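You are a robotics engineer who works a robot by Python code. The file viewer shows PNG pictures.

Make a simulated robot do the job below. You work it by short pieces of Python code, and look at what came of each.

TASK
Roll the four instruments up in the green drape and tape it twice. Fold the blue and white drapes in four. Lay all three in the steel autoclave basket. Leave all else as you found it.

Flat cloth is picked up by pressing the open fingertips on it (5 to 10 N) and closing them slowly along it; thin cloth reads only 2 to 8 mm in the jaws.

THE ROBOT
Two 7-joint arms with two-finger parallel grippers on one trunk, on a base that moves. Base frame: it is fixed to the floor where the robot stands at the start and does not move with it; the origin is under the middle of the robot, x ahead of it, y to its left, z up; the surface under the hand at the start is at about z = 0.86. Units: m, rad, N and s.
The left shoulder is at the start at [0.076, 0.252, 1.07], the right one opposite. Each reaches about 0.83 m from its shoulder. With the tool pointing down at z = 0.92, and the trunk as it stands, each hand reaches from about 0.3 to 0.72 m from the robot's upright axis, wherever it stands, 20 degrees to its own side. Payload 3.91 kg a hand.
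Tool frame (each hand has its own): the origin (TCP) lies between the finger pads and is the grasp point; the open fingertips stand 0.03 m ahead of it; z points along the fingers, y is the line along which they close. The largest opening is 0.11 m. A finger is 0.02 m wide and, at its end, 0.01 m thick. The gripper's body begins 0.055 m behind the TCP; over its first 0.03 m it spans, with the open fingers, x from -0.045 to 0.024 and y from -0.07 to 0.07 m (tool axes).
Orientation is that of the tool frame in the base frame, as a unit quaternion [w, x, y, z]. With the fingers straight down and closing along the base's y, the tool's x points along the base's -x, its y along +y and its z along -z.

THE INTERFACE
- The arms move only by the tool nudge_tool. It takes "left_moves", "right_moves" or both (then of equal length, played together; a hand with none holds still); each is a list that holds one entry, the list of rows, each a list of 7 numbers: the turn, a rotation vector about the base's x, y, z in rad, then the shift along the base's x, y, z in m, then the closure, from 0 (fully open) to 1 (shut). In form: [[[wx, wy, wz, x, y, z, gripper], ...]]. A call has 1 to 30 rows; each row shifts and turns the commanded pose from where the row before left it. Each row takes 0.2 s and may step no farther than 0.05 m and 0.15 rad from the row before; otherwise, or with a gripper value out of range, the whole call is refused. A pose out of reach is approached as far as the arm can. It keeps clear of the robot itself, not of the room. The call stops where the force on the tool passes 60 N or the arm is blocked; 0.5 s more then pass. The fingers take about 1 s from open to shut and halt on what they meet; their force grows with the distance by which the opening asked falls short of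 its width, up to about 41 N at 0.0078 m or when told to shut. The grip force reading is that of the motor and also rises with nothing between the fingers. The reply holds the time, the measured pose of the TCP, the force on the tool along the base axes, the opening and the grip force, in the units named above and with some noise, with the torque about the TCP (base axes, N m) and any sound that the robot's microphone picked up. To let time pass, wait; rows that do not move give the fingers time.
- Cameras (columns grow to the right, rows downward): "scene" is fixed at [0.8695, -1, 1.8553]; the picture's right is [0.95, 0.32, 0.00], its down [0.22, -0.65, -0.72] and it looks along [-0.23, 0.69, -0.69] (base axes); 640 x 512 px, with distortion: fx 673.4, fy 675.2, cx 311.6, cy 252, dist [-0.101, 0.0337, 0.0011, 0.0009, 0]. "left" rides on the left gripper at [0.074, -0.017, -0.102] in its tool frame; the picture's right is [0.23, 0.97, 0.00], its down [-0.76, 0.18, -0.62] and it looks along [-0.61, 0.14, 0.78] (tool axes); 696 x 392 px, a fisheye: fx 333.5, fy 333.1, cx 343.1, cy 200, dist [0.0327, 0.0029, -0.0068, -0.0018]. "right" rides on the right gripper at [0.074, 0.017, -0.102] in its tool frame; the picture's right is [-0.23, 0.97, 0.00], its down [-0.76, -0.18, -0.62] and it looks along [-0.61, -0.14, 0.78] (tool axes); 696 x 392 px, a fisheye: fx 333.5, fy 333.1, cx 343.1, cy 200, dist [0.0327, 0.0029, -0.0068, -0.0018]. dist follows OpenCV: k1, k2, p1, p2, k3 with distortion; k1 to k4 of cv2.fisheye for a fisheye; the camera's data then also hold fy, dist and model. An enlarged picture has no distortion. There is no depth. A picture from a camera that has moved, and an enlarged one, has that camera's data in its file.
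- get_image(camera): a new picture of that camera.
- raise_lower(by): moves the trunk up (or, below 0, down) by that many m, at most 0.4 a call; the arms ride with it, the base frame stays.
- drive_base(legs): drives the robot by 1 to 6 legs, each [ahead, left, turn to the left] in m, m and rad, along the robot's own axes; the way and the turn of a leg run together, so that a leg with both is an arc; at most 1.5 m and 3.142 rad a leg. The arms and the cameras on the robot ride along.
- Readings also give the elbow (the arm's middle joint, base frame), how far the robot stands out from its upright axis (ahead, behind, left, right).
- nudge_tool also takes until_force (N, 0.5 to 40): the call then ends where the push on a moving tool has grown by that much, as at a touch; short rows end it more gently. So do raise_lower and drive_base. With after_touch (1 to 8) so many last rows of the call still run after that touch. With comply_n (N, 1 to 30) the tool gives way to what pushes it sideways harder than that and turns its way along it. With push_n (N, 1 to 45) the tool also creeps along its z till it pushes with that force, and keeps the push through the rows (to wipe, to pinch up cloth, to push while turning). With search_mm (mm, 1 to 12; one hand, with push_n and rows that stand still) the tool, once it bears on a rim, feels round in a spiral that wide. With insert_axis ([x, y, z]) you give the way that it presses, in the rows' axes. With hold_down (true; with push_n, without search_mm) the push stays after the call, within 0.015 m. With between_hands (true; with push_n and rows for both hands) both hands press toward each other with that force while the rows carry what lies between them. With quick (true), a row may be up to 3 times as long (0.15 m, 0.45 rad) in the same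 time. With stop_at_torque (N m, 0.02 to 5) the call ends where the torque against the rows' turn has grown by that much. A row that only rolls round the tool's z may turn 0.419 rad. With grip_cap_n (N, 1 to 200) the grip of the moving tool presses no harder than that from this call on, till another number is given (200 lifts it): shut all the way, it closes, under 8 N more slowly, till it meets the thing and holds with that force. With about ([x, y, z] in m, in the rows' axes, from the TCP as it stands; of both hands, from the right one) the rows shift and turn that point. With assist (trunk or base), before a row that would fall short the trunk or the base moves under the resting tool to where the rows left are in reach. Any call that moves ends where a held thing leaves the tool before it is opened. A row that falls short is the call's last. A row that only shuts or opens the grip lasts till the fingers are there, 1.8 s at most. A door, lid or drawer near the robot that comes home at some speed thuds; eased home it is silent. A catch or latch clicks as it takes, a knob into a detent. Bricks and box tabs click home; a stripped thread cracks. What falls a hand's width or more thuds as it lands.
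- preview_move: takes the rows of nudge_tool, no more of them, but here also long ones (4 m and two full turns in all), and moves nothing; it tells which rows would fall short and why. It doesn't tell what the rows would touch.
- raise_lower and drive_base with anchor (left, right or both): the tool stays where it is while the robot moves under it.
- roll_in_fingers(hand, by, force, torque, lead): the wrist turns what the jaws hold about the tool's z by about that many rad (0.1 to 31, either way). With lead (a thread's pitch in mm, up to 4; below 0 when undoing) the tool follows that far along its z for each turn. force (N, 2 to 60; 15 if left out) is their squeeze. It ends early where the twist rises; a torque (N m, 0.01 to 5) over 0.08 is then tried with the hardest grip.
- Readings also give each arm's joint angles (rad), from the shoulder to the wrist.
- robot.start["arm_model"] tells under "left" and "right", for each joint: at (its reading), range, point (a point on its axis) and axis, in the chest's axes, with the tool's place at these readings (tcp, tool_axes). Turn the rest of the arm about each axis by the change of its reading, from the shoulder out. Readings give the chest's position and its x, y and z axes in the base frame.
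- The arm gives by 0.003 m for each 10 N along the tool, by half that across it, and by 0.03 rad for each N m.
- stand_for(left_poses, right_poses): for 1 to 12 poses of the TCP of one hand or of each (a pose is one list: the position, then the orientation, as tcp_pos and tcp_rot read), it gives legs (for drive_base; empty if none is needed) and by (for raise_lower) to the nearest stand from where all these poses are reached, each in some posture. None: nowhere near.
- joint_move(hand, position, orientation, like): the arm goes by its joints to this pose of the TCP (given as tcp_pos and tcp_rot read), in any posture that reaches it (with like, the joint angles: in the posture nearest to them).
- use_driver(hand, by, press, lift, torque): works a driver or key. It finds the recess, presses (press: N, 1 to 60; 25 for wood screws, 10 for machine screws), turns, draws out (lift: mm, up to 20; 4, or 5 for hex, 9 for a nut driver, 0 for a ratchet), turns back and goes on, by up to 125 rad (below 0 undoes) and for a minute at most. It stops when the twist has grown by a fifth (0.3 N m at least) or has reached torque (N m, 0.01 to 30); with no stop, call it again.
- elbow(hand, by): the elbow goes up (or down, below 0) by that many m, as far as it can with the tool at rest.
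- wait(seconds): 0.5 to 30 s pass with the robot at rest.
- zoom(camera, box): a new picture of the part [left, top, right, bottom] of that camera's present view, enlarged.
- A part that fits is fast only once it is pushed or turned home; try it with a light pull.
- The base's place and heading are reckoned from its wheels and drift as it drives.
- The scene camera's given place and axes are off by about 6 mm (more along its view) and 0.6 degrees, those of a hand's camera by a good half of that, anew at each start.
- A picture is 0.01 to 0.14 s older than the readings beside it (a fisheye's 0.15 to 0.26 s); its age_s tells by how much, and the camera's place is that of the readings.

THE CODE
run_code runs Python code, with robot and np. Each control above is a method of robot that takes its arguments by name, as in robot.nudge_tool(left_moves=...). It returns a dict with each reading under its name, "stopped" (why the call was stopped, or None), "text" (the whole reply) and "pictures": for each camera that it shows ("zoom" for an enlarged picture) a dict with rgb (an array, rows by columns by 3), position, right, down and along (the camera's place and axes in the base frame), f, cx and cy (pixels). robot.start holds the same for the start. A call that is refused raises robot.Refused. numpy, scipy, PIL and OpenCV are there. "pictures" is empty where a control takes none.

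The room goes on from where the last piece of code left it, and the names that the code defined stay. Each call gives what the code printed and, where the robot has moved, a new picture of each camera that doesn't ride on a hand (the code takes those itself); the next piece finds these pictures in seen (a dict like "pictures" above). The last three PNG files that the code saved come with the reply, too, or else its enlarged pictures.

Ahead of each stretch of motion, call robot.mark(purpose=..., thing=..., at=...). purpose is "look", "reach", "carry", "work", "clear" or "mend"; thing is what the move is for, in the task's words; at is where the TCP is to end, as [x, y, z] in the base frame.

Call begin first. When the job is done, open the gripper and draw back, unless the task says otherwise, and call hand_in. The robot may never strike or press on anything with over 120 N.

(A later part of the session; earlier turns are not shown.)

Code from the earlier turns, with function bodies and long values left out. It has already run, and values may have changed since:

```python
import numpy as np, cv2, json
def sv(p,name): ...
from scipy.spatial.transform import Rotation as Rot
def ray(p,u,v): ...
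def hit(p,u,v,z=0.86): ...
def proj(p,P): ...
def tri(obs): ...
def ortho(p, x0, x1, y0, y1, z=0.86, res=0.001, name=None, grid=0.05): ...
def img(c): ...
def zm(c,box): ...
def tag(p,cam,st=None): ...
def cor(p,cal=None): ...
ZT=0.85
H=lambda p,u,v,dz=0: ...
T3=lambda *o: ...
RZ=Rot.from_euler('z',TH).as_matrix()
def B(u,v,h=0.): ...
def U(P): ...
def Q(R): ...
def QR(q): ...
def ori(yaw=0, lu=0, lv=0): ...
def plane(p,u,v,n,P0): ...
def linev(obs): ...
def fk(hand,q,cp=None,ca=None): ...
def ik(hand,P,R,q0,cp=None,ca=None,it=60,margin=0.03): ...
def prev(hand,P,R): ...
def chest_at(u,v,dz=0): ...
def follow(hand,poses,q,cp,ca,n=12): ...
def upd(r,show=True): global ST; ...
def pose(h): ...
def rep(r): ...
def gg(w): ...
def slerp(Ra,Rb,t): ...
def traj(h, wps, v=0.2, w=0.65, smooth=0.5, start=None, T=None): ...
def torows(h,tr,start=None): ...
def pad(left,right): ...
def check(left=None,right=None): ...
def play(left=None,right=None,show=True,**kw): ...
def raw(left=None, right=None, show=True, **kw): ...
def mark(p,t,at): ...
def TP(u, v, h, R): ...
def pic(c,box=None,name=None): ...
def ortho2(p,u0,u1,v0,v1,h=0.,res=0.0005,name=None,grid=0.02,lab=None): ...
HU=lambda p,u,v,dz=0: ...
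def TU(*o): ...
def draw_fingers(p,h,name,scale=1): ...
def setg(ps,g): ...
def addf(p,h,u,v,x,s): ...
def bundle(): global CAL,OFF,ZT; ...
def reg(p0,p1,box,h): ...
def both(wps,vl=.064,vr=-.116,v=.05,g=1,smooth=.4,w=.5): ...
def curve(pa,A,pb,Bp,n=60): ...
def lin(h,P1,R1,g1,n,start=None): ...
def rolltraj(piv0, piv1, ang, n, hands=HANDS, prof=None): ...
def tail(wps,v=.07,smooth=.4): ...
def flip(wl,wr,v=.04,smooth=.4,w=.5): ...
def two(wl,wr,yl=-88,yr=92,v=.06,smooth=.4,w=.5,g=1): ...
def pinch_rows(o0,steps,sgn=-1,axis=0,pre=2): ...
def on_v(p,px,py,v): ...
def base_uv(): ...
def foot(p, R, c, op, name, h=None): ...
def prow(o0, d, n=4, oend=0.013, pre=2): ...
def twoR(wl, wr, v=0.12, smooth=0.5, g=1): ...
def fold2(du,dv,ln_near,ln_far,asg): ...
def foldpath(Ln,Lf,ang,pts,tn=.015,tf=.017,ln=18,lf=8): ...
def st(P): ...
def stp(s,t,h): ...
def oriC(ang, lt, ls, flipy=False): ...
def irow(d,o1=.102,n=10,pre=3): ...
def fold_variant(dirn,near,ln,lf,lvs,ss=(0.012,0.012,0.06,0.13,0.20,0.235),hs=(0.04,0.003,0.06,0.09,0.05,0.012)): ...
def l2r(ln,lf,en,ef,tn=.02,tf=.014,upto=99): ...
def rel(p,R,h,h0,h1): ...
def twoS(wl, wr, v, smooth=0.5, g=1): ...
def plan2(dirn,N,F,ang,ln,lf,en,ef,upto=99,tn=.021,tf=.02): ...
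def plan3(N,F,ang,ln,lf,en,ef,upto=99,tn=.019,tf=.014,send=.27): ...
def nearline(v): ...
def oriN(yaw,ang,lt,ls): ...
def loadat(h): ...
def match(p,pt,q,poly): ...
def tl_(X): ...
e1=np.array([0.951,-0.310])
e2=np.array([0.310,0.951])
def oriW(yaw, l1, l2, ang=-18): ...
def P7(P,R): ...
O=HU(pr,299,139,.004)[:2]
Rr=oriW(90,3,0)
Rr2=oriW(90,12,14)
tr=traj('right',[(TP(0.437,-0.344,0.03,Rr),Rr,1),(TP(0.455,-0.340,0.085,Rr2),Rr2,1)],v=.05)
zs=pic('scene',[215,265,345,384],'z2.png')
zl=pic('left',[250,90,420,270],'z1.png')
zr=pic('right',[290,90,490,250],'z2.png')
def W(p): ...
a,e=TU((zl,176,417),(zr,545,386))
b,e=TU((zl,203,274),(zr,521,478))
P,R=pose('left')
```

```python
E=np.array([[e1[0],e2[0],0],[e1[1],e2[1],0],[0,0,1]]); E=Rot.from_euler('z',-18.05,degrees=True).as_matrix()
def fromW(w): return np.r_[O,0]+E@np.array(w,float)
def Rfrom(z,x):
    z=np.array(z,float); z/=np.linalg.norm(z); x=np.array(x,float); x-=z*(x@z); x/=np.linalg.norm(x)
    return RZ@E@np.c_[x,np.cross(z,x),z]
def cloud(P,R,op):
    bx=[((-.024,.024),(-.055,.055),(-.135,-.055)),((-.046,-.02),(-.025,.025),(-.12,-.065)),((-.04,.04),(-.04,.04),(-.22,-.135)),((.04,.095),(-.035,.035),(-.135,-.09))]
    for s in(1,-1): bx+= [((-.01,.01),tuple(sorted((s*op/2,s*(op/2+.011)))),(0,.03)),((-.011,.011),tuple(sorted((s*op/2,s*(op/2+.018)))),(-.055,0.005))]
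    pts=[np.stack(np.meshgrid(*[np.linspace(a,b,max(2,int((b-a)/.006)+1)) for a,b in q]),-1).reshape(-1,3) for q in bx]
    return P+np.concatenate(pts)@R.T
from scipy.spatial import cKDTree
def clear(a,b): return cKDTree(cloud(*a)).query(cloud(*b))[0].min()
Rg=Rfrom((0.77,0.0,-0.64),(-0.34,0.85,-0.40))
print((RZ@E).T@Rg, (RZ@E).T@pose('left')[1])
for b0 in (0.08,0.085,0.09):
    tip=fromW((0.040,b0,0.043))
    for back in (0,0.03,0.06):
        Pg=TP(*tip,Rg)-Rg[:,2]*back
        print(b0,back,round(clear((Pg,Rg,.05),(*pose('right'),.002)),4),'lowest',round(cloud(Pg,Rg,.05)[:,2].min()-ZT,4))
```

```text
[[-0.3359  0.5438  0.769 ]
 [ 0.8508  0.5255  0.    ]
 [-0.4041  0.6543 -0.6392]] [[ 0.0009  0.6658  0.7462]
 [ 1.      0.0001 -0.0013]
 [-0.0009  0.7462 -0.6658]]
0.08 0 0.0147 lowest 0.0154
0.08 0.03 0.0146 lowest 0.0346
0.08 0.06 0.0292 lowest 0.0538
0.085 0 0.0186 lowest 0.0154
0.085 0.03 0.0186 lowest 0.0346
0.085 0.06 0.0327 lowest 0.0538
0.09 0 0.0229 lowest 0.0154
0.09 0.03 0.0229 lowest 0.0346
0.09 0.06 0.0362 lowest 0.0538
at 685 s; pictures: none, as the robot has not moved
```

```python
tipg=fromW((0.040,0.083,0.043)); Pg=TP(*tipg,Rg)
tl=traj('left',[(Pg-Rg[:,2]*0.075,Rg,gg(.052)),(Pg-Rg[:,2]*0.048,Rg,gg(.052),.05)],v=.09)
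t=check(tl);print(t)
if t.startswith('every'):
    mark('reach','white drape',Pg)
    play(tl)
    pl=pic('left',None,'l.png')
    pr=pic('right',None,'r.png')
    zl=pic('left',[220,40,460,280],'z1.png')
```

```text
every row is in reach
t 687.8 stopped: None
  left uvh [ 0.4093 -0.2746  0.0931] tip [ 0.4313 -0.2816  0.074 ] z [ 0.73 -0.24 -0.64] F [-1.4  2.4  0. ] open 0.0506 gf 0.0 q [ 1.74  0.27 -1.46  2.22  0.44 -1.72  0.41]
  right uvh [ 0.4475 -0.3462  0.1104] tip [ 0.4554 -0.3413  0.0819] z [ 0.26  0.17 -0.95] F [-0.5 -0.3 -0.5] open 0.0022 gf 41.4 q [ 2.03  0.64 -1.43  2.04  1.36 -1.48  0.12]
  | left joints allow a turn about the tool's z of: [4.014, -3.142]
  | stops so far: 2, the hardest at 64 N
at 688 s; pictures: scene, l.png, r.png, z1.png
```

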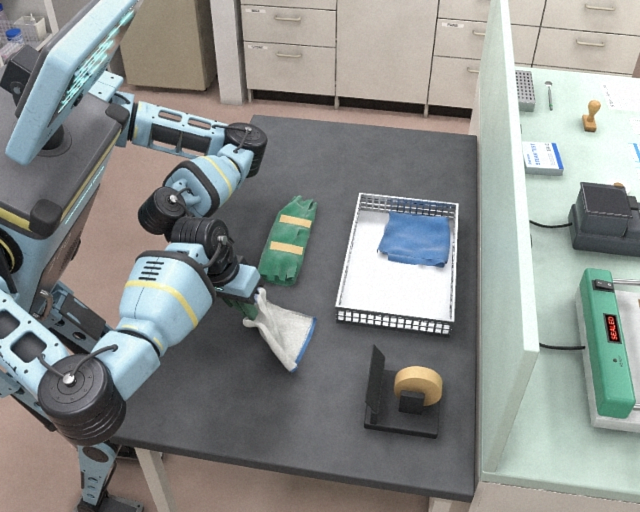

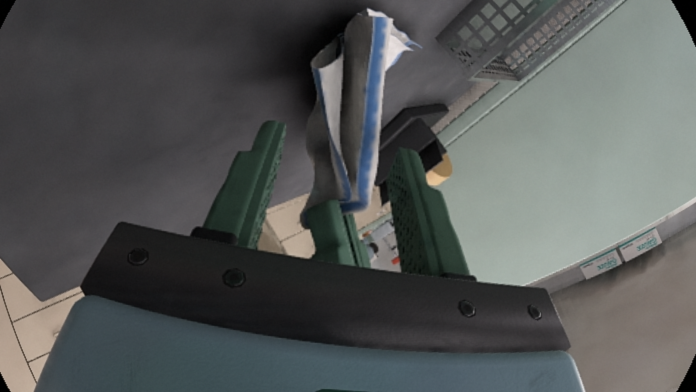

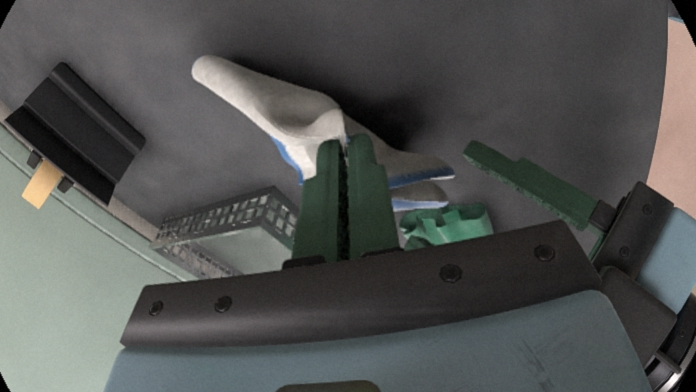

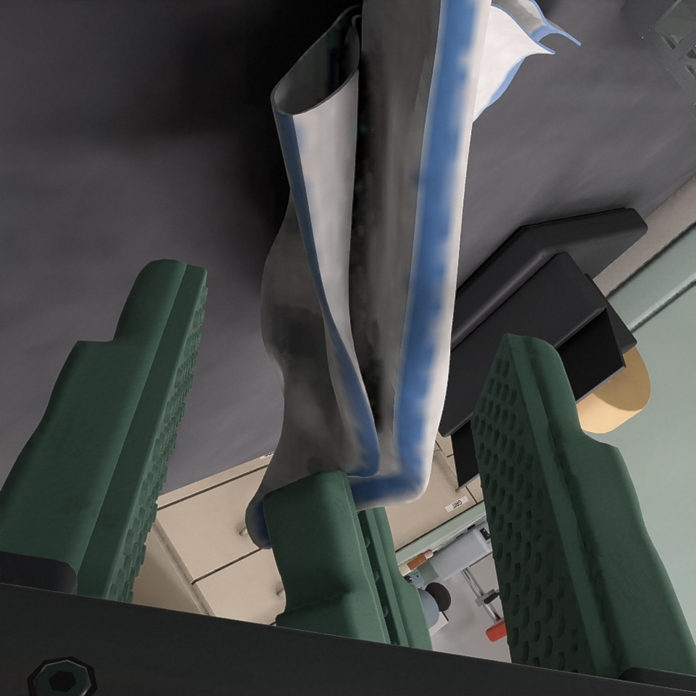

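```python
Pg2=Pg+Rg[:,1]*0.003-Rg[:,2]*0.001
tl=traj('left',[(Pg2,Rg,gg(.05),.05),(Pg2,Rg,1.0)],v=.05,smooth=.3)
t=check(tl);print(t)
if t.startswith('every'):
    mark('reach','white drape',Pg2)
    play(tl+[tl[-1]]*2)
    pl=pic('left',None,'l.png')
    pr=pic('right',None,'r.png')
    zl=pic('left',[220,0,460,240],'z1.png')
```

```text
every row is in reach
t 691.0 stopped: None
  left uvh [ 0.4451 -0.285   0.0652] tip [ 0.467  -0.2922  0.046 ] z [ 0.73 -0.24 -0.64] F [-1.2  2.5  0.2] open 0.0026 gf 41.4 q [ 1.71  0.27 -1.48  2.08  0.4  -1.58  0.36]
  right uvh [ 0.4475 -0.3462  0.1103] tip [ 0.4553 -0.3412  0.0818] z [ 0.26  0.17 -0.95] F [-0.6 -0.1 -0.9] open 0.0022 gf 40.5 q [ 2.03  0.64 -1.43  2.04  1.36 -1.48  0.12]
  | left joints allow a turn about the tool's z of: [3.665, -3.142]
  | stops so far: 2, the hardest at 64 N
at 691 s; pictures: scene, l.png, r.png, z1.png
```

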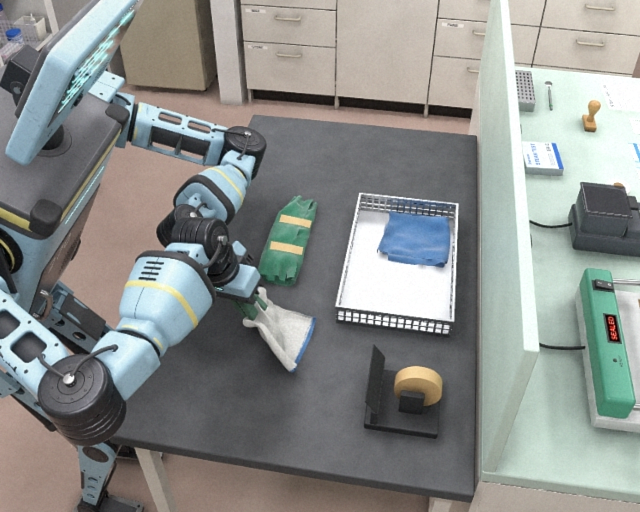

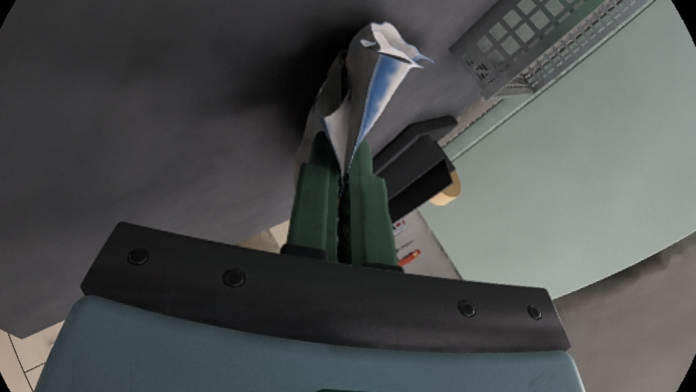

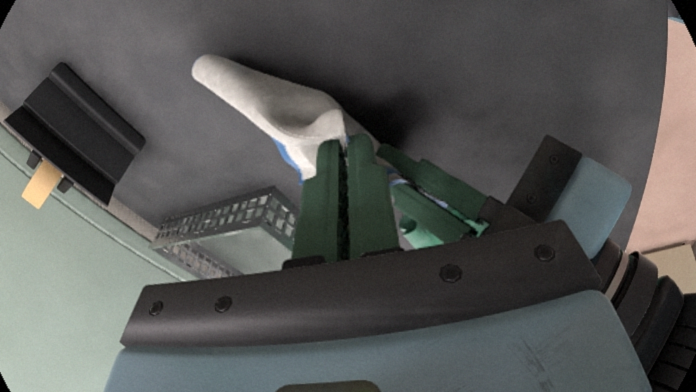

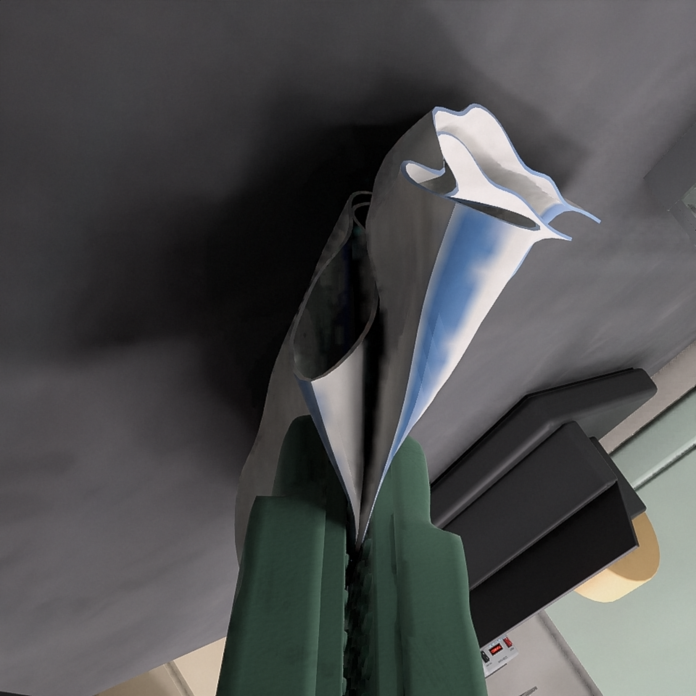

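```python
P,R=pose('right'); e2b=RZ@np.r_[e2,0]
Rp=ori(72,3,0)
tr=traj('right',[(P,R,gg(.016)),(P-R[:,2]*.03-e2b*.015,R,gg(.018),.06),(TP(0.37,-0.46,0.15,Rp),Rp,gg(.04),.13)],v=.08,smooth=.3)
t=check(None,tr);print(t)
mark('clear','white drape',tr[-1][0])
play(None,tr)
Ra=oriW(-90,32,0); Rb=ori(-80,12,0); Rc=ori(0,6,-12)
tl=traj('left',[(TP(0.485,-0.298,0.10,Ra),Ra,1,.07),(TP(0.51,-0.305,0.175,Rb),Rb,1,.09),(TP(0.585,-0.30,0.20,Rc),Rc,1,.1)],v=.09,w=.65)
t=check(tl);print(t)
zs=pic('scene',[215,265,345,384],'z2.png')
pr=pic('right',None,'r.png')
```

```text
every row is in reach
t 694.1 stopped: None
  left uvh [ 0.445  -0.2851  0.0652] tip [ 0.4669 -0.2923  0.046 ] z [ 0.73 -0.24 -0.64] F [-1.2  2.6 -0.4] open 0.0026 gf 40.5 q [ 1.72  0.27 -1.48  2.09  0.4  -1.59  0.36]
  right uvh [ 0.3677 -0.4604  0.1798] tip [ 0.3693 -0.4602  0.1499] z [ 0.06  0.01 -1.  ] F [-0.2 -0.3 -0.3] open 0.0411 gf 0.0 q [ 2.21  0.91 -1.35  2.2   1.78 -1.77  0.06]
  | right joints allow a turn about the tool's z of: [2.967, -2.967]
  | stops so far: 2, the hardest at 64 N
every row is in reach
at 694 s; pictures: scene, z2.png, r.png
```

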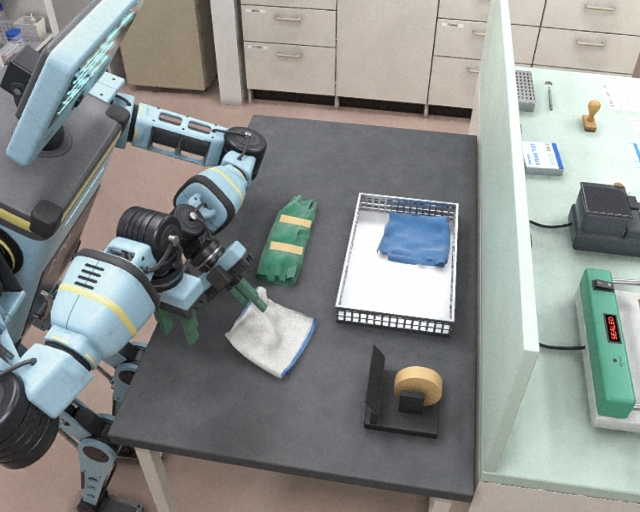

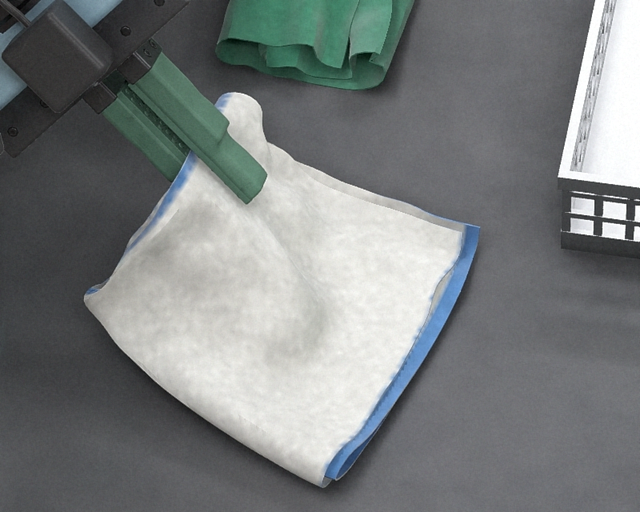

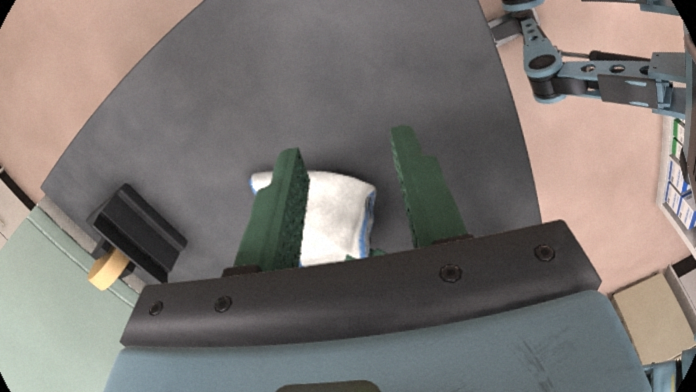

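```python
mark('carry','white drape',tl[-1][0])
play(tl)
ps=pic('scene',[260,180,420,340],'z1.png')
pl=pic('left',None,'l.png')
```

```text
t 699.4 stopped: None
  left uvh [ 0.582  -0.2928  0.2286] tip [ 0.585  -0.299   0.1994] z [ 0.1  -0.21 -0.97] F [-1.   1.7 -1.6] open 0.0026 gf 41.4 q [ 2.15 -0.09 -1.11  0.83  1.38 -1.74  0.88]
  right uvh [ 0.3678 -0.4601  0.1796] tip [ 0.3695 -0.4599  0.1497] z [ 0.06  0.01 -1.  ] F [-0.1 -0.3 -0.4] open 0.0411 gf 0.1 q [ 2.2   0.91 -1.35  2.2   1.78 -1.76  0.06]
  | left joints allow a turn about the tool's z of: [3.84, -2.094]
  | stops so far: 2, the hardest at 64 N
at 700 s; pictures: scene, z1.png, l.png
```

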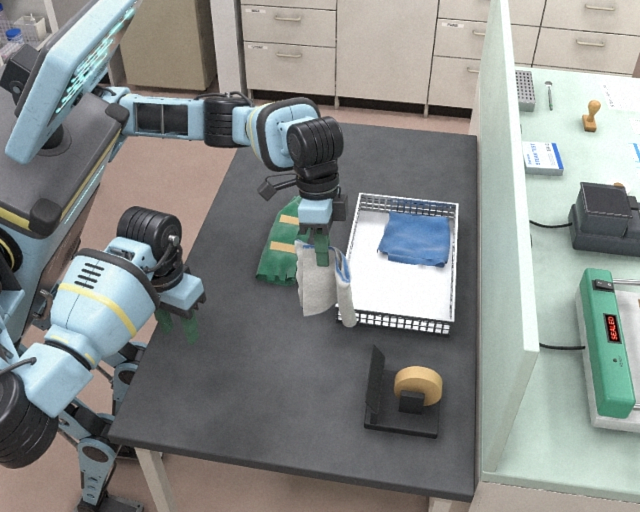

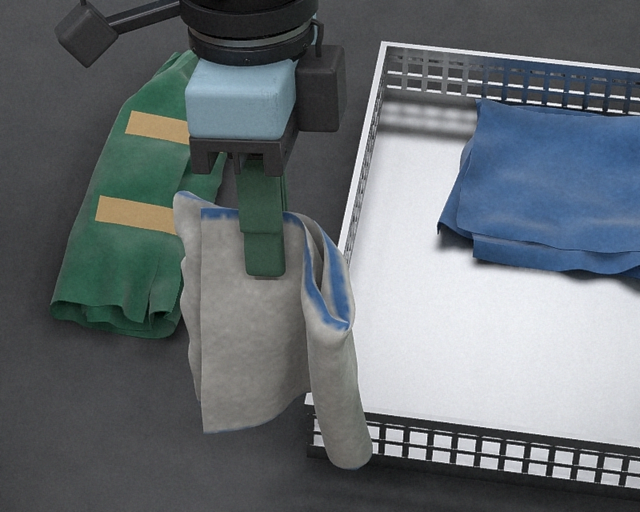

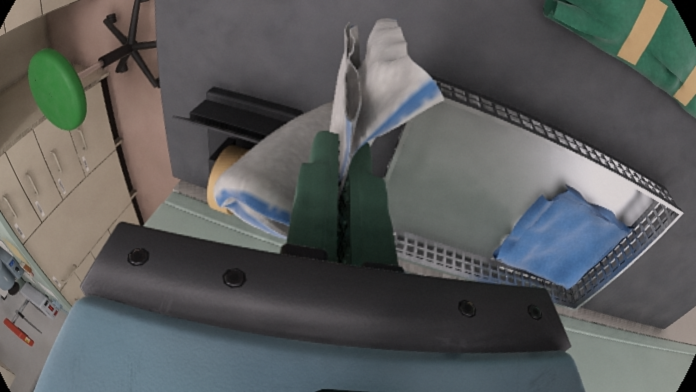

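```python
print('O',TU((ps,345,326),(pl,221,203)))
print('hem bottom low',TU((ps,204,432),(pl,351,22)))
print('hem top low',TU((ps,202,210),(pl,349,120)))
print('hem top up',TU((ps,180,193),(pl,443,98)))
print('crease2 bottom',match(ps,(350,468),pl,[(216,190),(235,165),(255,143),(290,118),(332,101)]))
print('mid bottom',match(ps,(303,395),pl,[(332,101),(338,60),(345,25)]))
zl=pic('left',[190,0,460,260],'z2.png')
```

```text
O (array([ 0.6306, -0.3543,  0.2126]), array([0.0026, 0.0026]))
hem bottom low (array([ 0.5522, -0.3266,  0.089 ]), array([0.0004, 0.0004]))
hem top low (array([ 0.5479, -0.2968,  0.2303]), array([0.0003, 0.0003]))
hem top up (array([ 0.5331, -0.2721,  0.2201]), array([0.0022, 0.0022]))
crease2 bottom (array([ 0.6387, -0.3614,  0.1146]), np.float64(0.0), array([277., 127.]))
mid bottom (array([ 0.604 , -0.3208,  0.1203]), np.float64(0.0032), array([332., 101.]))
at 701 s; pictures: z2.png
```

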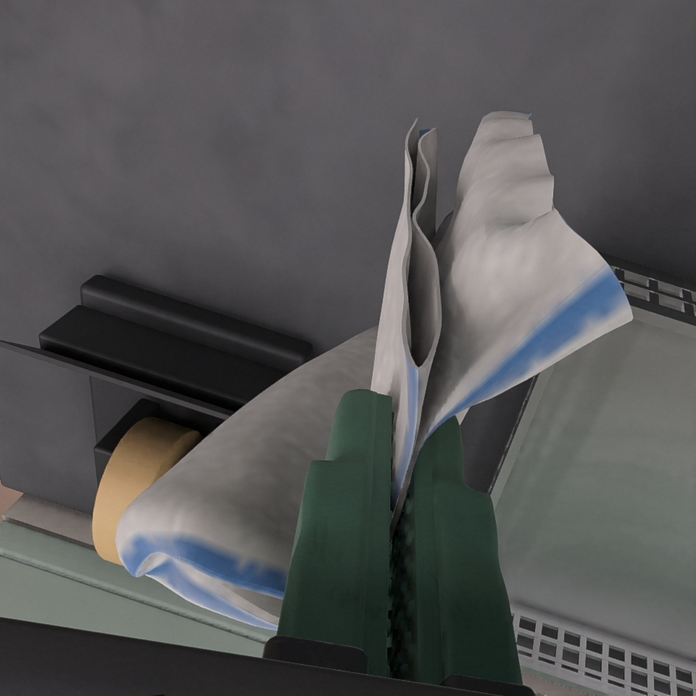

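```python
mark('carry','white drape',TP(0.718,-0.272,0.2,Rc))
upd(robot.drive_base(legs=[[0.134,0.028,0.0]]))
print(base_uv())
ps=pic('scene',[330,200,490,360],'z1.png')
pl=pic('left',None,'l.png')
```

```text
t 702.6 stopped: None
  left uvh [ 0.7164 -0.263   0.2293] tip [ 0.7195 -0.2692  0.2001] z [ 0.1  -0.21 -0.97] F [-1.1  1.6 -1.7] open 0.0026 gf 41.1 q [ 2.15 -0.09 -1.11  0.83  1.38 -1.74  0.88]
  right uvh [ 0.5031 -0.4301  0.18  ] tip [ 0.5047 -0.4299  0.1501] z [ 0.06  0.01 -1.  ] F [-0.4 -0.2 -0.2] open 0.0411 gf 0.1 q [ 2.2   0.91 -1.35  2.2   1.78 -1.76  0.06]
  | stops so far: 2, the hardest at 64 N
(np.float64(0.10091468752150709), np.float64(-0.21764142829241256), np.float64(0.2370711474492655))
at 704 s; pictures: scene, z1.png, l.png
```

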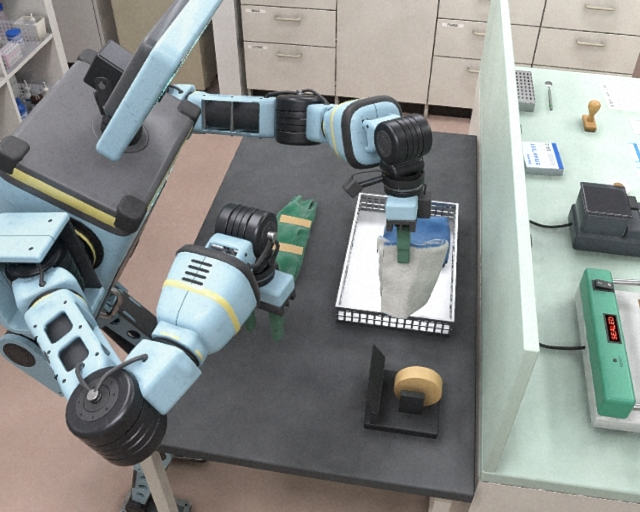

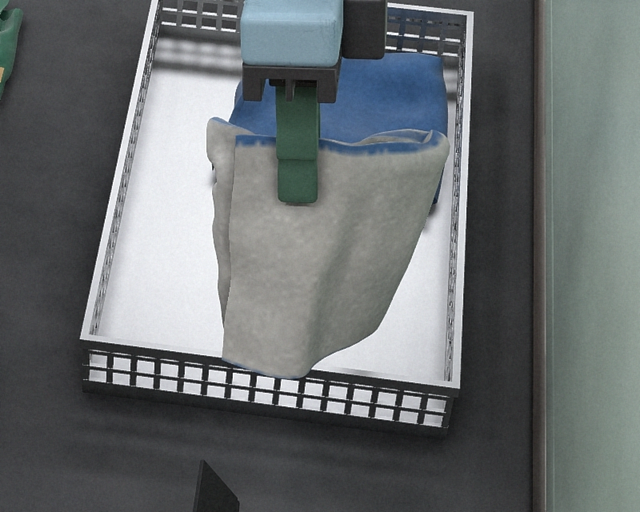

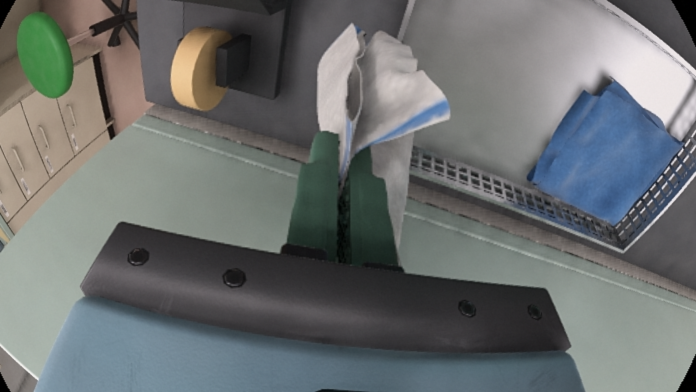

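```python
print('rim far-left',HU(pl,622,250,.05),'right rim',HU(pl,411,3,.05),HU(pl,398,45,.05))
print('O',match(ps,(447,145),pl,[(414,120),(411,150),(408,190),(402,230),(400,265),(400,300)]))
print('crease2 bottom',match(ps,(380,328),pl,[(414,100),(414,120),(411,150),(408,190),(402,230)]))
print('hem bottom low',TU((ps,223,360),(pl,351,23)))
print('mid bottom',match(ps,(300,377),pl,[(351,23),(335,40),(319,62),(317,100),(319,130)]))
print('hem upper',match(pl,(380,32),ps,[(210,130),(213,200),(218,280),(224,340)]))
print('tip',on_v(ps,298,202,-0.278))
```

```text
rim far-left [0.8239 0.0791 0.05  ] right rim [ 0.6696 -0.2611  0.05  ] [ 0.7059 -0.2613  0.05  ]
O (array([ 0.7957, -0.216 ,  0.195 ]), np.float64(0.0001), array([400., 274.]))
crease2 bottom (array([ 0.7744, -0.2261,  0.0531]), np.float64(0.0002), array([413., 129.]))
hem bottom low (array([ 0.6879, -0.2966,  0.0872]), array([0.0016, 0.0016]))
mid bottom (array([ 0.7302, -0.3103,  0.0955]), np.float64(0.0), array([318.,  73.]))
hem upper (array([ 0.6774, -0.2714,  0.1378]), np.float64(0.0), array([217., 263.]))
tip [ 0.7183 -0.278   0.1983]
at 704 s; pictures: none, as the robot has not moved
```

```python
u=0.718
R1=ori(0,7,-14);R2=ori(0,5,-20);R3=ori(0,2,-32)
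tl=traj('left',[(TP(u,-0.292,0.195,R1),R1,1,.06),(TP(u,-0.29,0.15,R1),R1,1,.06),(TP(u,-0.235,0.138,R1),R1,1,.06),(TP(u,-0.19,0.112,R2),R2,1,.06),(TP(u,-0.15,0.07,R3),R3,1,.06)],v=.06)
t=check(tl);print(t)
if t.startswith('every'):
    mark('carry','white drape',TP(u,-0.115,0.02,ori(0,0,-38)))
    play(tl)
    ps=pic('scene',[330,200,490,360],'z1.png')
    pl=pic('left',None,'l.png')
```

```text
every row is in reach
t 709.5 stopped: None
  left uvh [ 0.7172 -0.1335  0.0947] tip [ 0.7181 -0.1495  0.0693] z [ 0.03 -0.53 -0.85] F [-1.2  2.7 -1.4] open 0.0026 gf 41.0 q [ 1.72  0.39 -0.96  1.28  1.5  -1.5   0.75]
  right uvh [ 0.5038 -0.4298  0.1796] tip [ 0.5055 -0.4296  0.1497] z [ 0.06  0.01 -1.  ] F [-0.3 -0.3 -0.3] open 0.0411 gf 0.1 q [ 2.2   0.91 -1.35  2.2   1.78 -1.76  0.06]
  | left joints allow a turn about the tool's z of: [3.665, -2.269]
  | stops so far: 2, the hardest at 64 N
at 710 s; pictures: scene, z1.png, l.png
```

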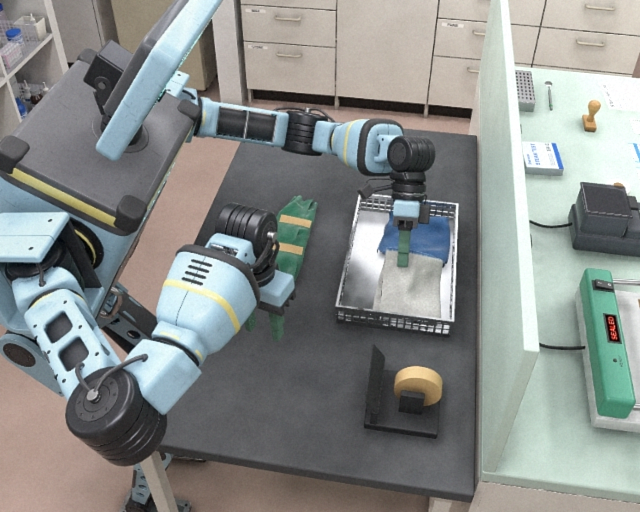

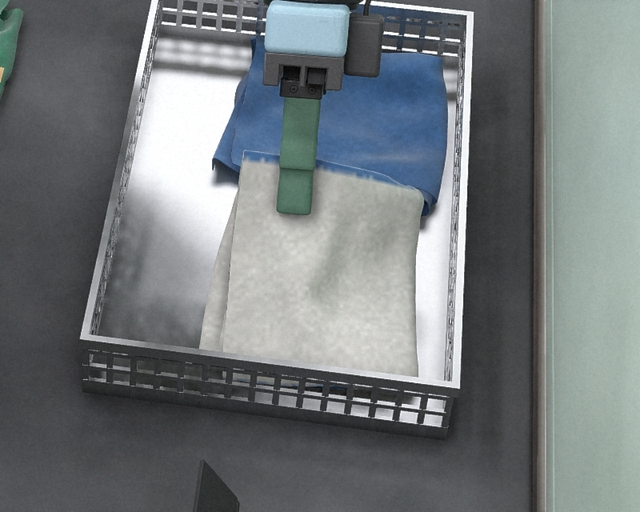

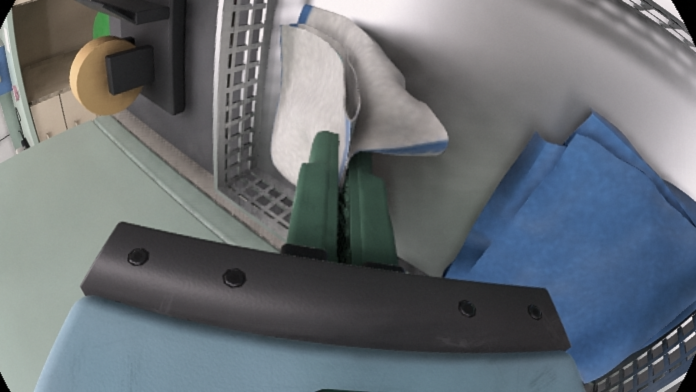

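```python
print(HU(pl,281,27,.018),HU(pl,305,5,.013),HU(pl,274,165,.018))
u=0.723
R3=ori(0,0,-38);R4=ori(0,0,-40)
tl=traj('left',[(TP(u,-0.131,0.04,R3),R3,1,.05),(TP(u,-0.12,0.0215,R4),R4,1,.03)],v=.05)
t=check(tl);print(t)
if t.startswith('every'):
    mark('carry','white drape',tl[-1][0])
    play(tl)
    ps=pic('scene',[335,220,475,350],'z1.png')
    pl=pic('left',None,'l.png')
```

```text
[ 0.6863 -0.2383  0.018 ] [ 0.6693 -0.2261  0.013 ] [ 0.7912 -0.229   0.018 ]
every row is in reach
t 712.3 stopped: None
  left uvh [ 0.7237 -0.1014  0.0443] tip [ 0.7237 -0.1206  0.0213] z [-0.   -0.64 -0.77] F [-1.4  3.7 -1.4] open 0.0026 gf 41.0 q [ 1.59  0.43 -0.89  1.2   1.57 -1.43  0.56]
  right uvh [ 0.5038 -0.4299  0.1796] tip [ 0.5054 -0.4297  0.1497] z [ 0.06  0.01 -1.  ] F [-0.3 -0.3 -0.4] open 0.0411 gf 0.1 q [ 2.2   0.91 -1.35  2.2   1.78 -1.76  0.06]
  | left joints allow a turn about the tool's z of: [3.491, -2.443]
  | stops so far: 2, the hardest at 64 N
at 712 s; pictures: scene, z1.png, l.png
```

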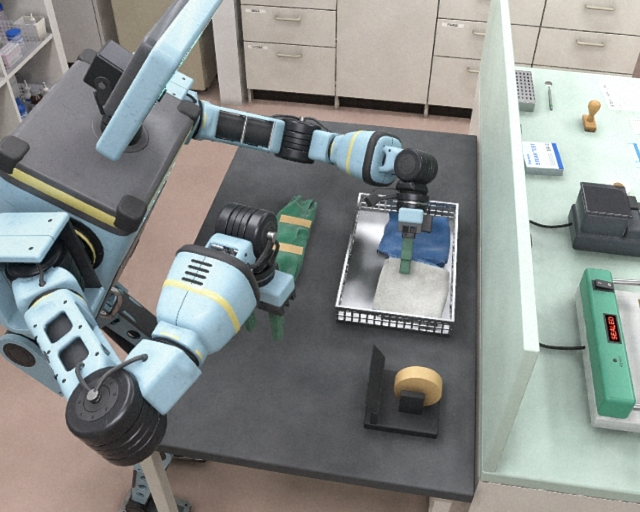

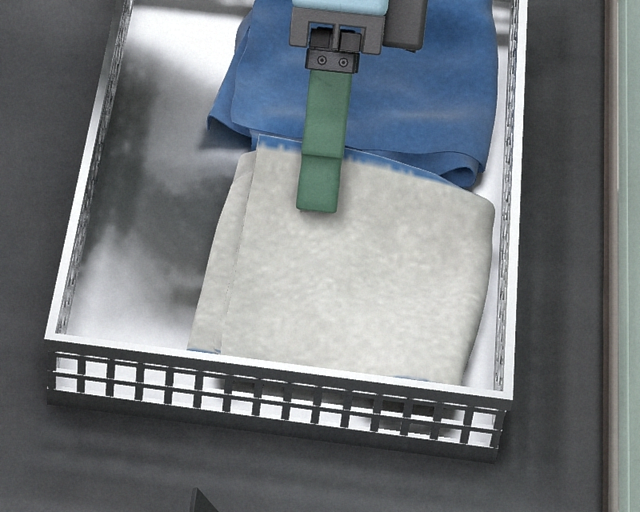

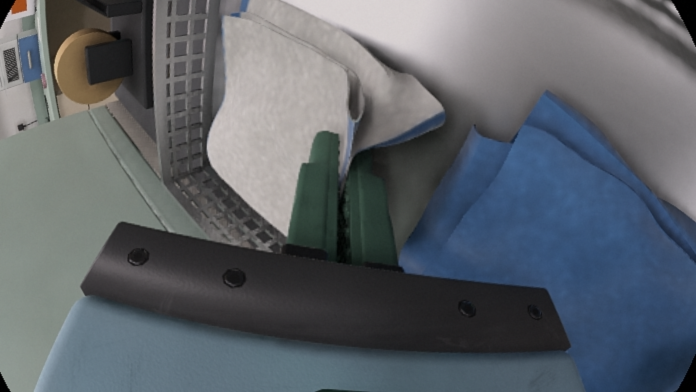

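```python
P,R=pose('left')
yv=R[:,1]*np.sign(R[2,1])
P1=P+yv*0.011+np.array([0,0,0.001])
P2=P1-R[:,2]*0.04+RZ@np.array([0,0.004,0])
Rn=ori(-15,0,-25)
P3=TP(0.69,-0.10,0.125,Rn)
tl=traj('left',[(P1,R,gg(.024)),(P2,R,gg(.024),.04),(P3,Rn,gg(.04),.09)],v=.05,smooth=.3)
print(check(tl),U(P1+R[:,2]*.03),U(P2+R[:,2]*.03))
mark('clear','white drape',P3)
play(tl)
ps=pic('scene',[325,185,475,345],'z1.png')
pl=pic('left',None,'l.png')
```

```text
every row is in reach [ 0.7236 -0.1291  0.0293] [ 0.7237 -0.0995  0.0601]
t 715.3 stopped: None
  left uvh [ 0.69   -0.0872  0.1521] tip [ 0.6901 -0.1     0.125 ] z [ 0.   -0.43 -0.91] F [-1.1  2.4 -1.7] open 0.0385 gf 0.1 q [ 1.82  0.48 -0.95  1.4   1.55 -1.69  0.59]
  right uvh [ 0.5038 -0.4298  0.1796] tip [ 0.5054 -0.4297  0.1497] z [ 0.05  0.   -1.  ] F [-0.2 -0.3 -0.3] open 0.0411 gf 0.0 q [ 2.2   0.91 -1.35  2.2   1.78 -1.76  0.06]
  | left joints allow a turn about the tool's z of: [3.491, -2.269]
  | stops so far: 2, the hardest at 64 N
at 715 s; pictures: scene, z1.png, l.png
```

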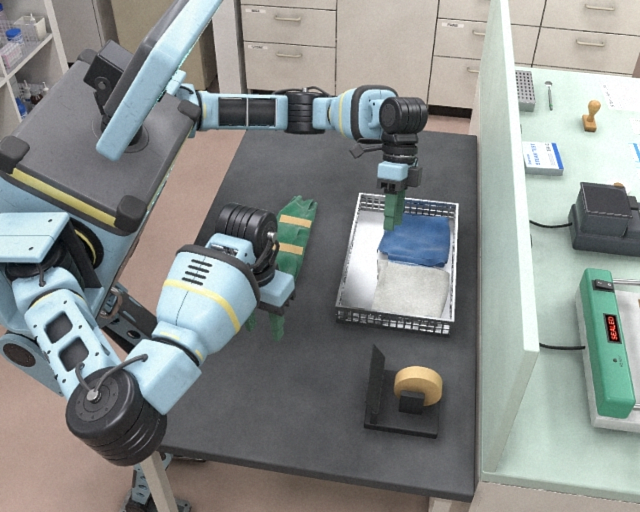

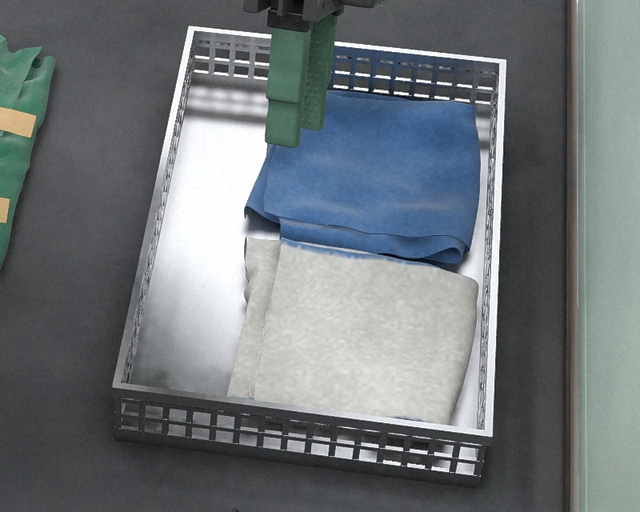

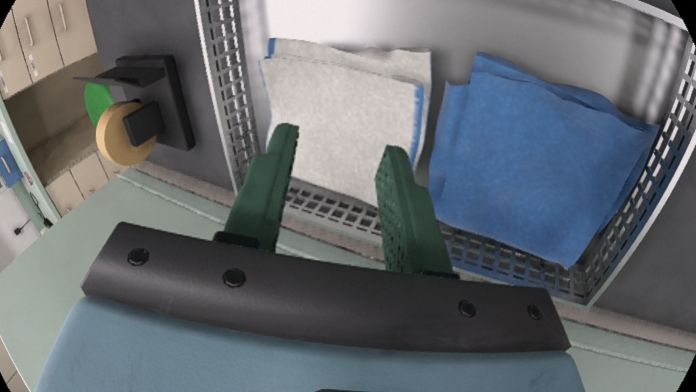

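```python
mark('reach','green roll',TP(0.462,0.03,0.003,ori(-90)))
upd(robot.drive_base(legs=[[-0.003,0.15,0.0]]))
print(base_uv())
ps=pic('scene',[235,180,345,300],'z1.png')
pl=pic('left',None,'l.png')
pr=pic('right',None,'r.png')
```

```text
t 717.4 stopped: None
  left uvh [0.6868 0.0624 0.1515] tip [0.6869 0.0497 0.1244] z [ 0.   -0.43 -0.9 ] F [-0.7  2.5 -1.6] open 0.0385 gf 0.1 q [ 1.81  0.48 -0.95  1.4   1.55 -1.69  0.59]
  right uvh [ 0.5007 -0.2803  0.1795] tip [ 0.5023 -0.2801  0.1496] z [ 0.06  0.01 -1.  ] F [-0.3 -0.3 -0.3] open 0.0411 gf 0.0 q [ 2.2   0.91 -1.35  2.2   1.78 -1.76  0.06]
  | stops so far: 2, the hardest at 64 N
(np.float64(0.09372332006406443), np.float64(-0.06742996323700463), np.float64(0.2370711474492655))
at 717 s; pictures: scene, z1.png, l.png, r.png
```

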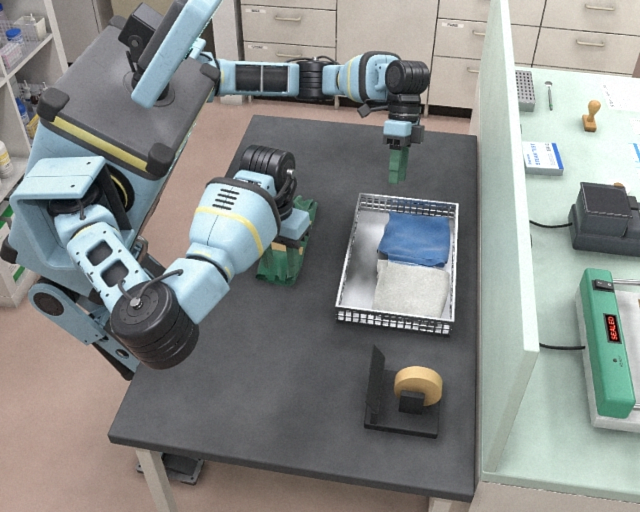

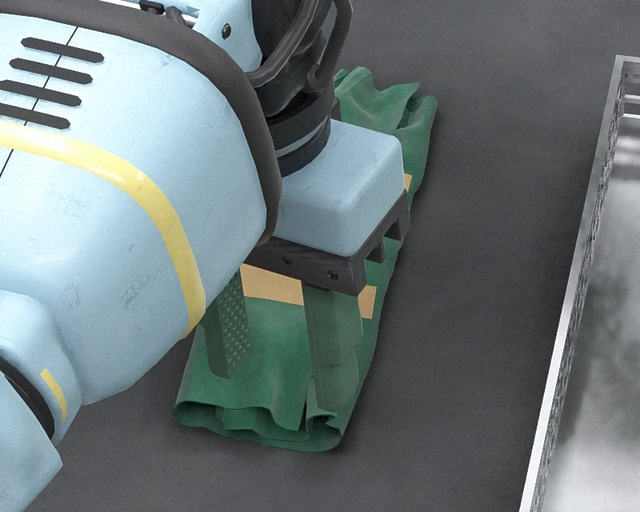

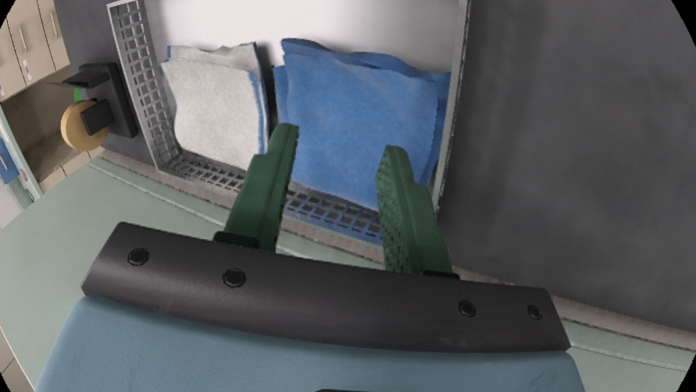

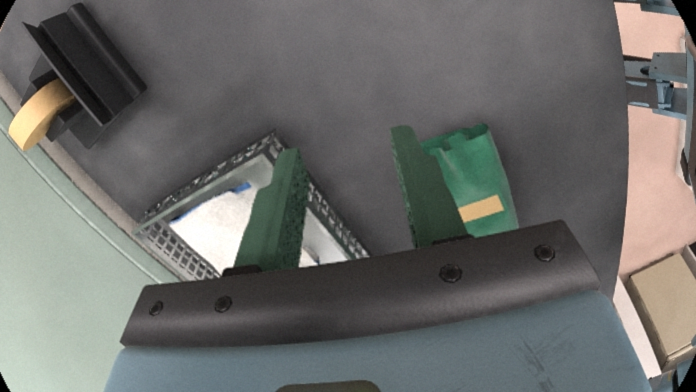

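```python
print(HU(pl,108,5,.05),HU(pl,158,172,.05),HU(pr,487,125,.01),HU(pr,502,203,.025))
RL=ori(-90); RR=ori(90)
tl=traj('left',[(TP(0.464,0.035,0.06,RL),RL,gg(.102))],v=.14,w=.7)
tr=traj('right',[(TP(0.461,-0.108,0.06,RR),RR,gg(.102))],v=.14,T=len(tl)*.2)
t=check(tl,tr);print(t,len(tl),len(tr))
print(min(clear((a[0],a[1],.1),(b[0],b[1],.1)) for a,b in zip(tl,tr)))
if t.startswith('every'):
    mark('reach','green roll',TP(0.464,0.035,0.003,RL))
    play(tl,tr)
    pl=pic('left',None,'l.png')
    pr=pic('right',None,'r.png')
```

```text
[ 0.6019 -0.2561  0.05  ] [ 0.8182 -0.258   0.05  ] [ 0.4222 -0.1734  0.01  ] [ 0.4349 -0.0862  0.025 ]
every row is in reach 13 13
0.051088159097779196
t 720.4 stopped: None
  left uvh [0.4643 0.0363 0.0901] tip [0.4643 0.0363 0.0601] z [ 0.  0. -1.] F [-0.5  0.7 -1. ] open 0.1005 gf 0.1 q [ 1.91  0.57 -1.34  2.23  1.56 -1.76  0.07]
  right uvh [ 0.4603 -0.1073  0.0905] tip [ 0.4604 -0.1072  0.0605] z [ 0.  0. -1.] F [-0.6 -0.4 -0.2] open 0.1001 gf 0.0 q [ 2.06  0.38 -1.5   2.13  1.6  -1.63  0.18]
  | left joints allow a turn about the tool's z of: [2.967, -2.967]
  | right joints allow a turn about the tool's z of: [2.793, -3.142]
  | stops so far: 2, the hardest at 64 N
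at 720 s; pictures: scene, l.png, r.png
```

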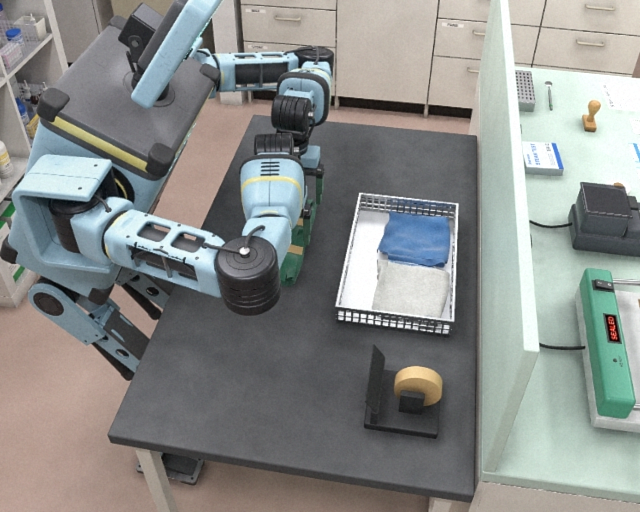

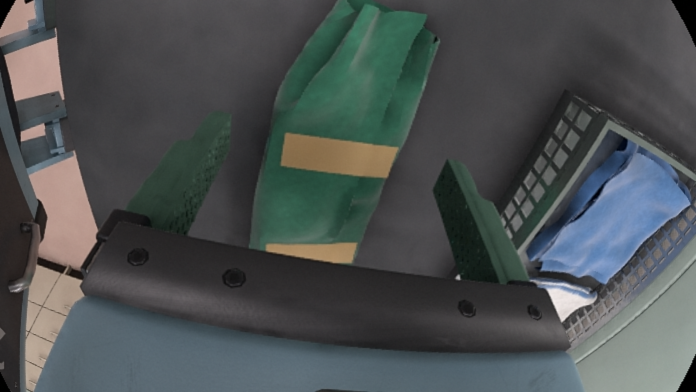

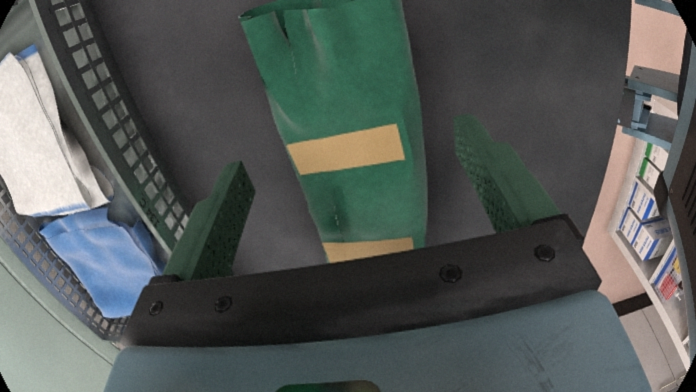

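```python
zl=pic('left',[200,0,490,280],None); foot(zl,RL,(0.464,0.036,0.003),.1,'z1.png')
zr=pic('right',[200,0,490,280],None); foot(zr,RR,(0.461,-0.108,0.003),.1,'z2.png')
print('L near',[HU(pl,*p,.012).round(3) for p in ((290,70),(276,100),(268,140),(256,190),(250,240))])
print('L far',[HU(pl,*p,.012).round(3) for p in ((438,40),(425,80),(412,120),(392,170),(365,235))])
print('R far',[HU(pr,*p,.012).round(3) for p in ((240,17),(258,70),(272,110),(290,160),(320,240))])
print('R near',[HU(pr,*p,.012).round(3) for p in ((402,2),(412,60),(421,110),(427,170),(426,235))])
print('tape2',[HU(pl,*p,.023).round(3) for p in ((285,133),(281,166),(398,148),(387,178))])
print('tape1',[HU(pr,*p,.023).round(3) for p in ((288,145),(300,174),(397,124),(405,159))])
print(HU(pl,606,115,.05))
```

```text
L near [array([0.432, 0.054, 0.012]), array([0.426, 0.035, 0.012]), array([0.425, 0.008, 0.012]), array([ 0.42 , -0.032,  0.012]), array([ 0.418, -0.083,  0.012])]
L far [array([0.504, 0.09 , 0.012]), array([0.505, 0.066, 0.012]), array([0.506, 0.041, 0.012]), array([0.505, 0.004, 0.012]), array([ 0.503, -0.056,  0.012])]
R far [array([ 0.503, -0.177,  0.012]), array([ 0.503, -0.146,  0.012]), array([ 0.504, -0.12 ,  0.012]), array([ 0.504, -0.084,  0.012]), array([ 0.506, -0.01 ,  0.012])]
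R near [array([ 0.42 , -0.163,  0.012]), array([ 0.42 , -0.131,  0.012]), array([ 0.419, -0.1  ,  0.012]), array([ 0.419, -0.057,  0.012]), array([0.425, 0.004, 0.012])]
tape2 [array([0.435, 0.021, 0.023]), array([ 0.436, -0.002,  0.023]), array([0.5  , 0.026, 0.023]), array([0.5  , 0.004, 0.023])]
tape1 [array([ 0.499, -0.101,  0.023]), array([ 0.498, -0.079,  0.023]), array([ 0.435, -0.099,  0.023]), array([ 0.433, -0.075,  0.023])]
[0.5975 0.0922 0.05  ]
at 720 s; pictures: z1.png, z2.png
```

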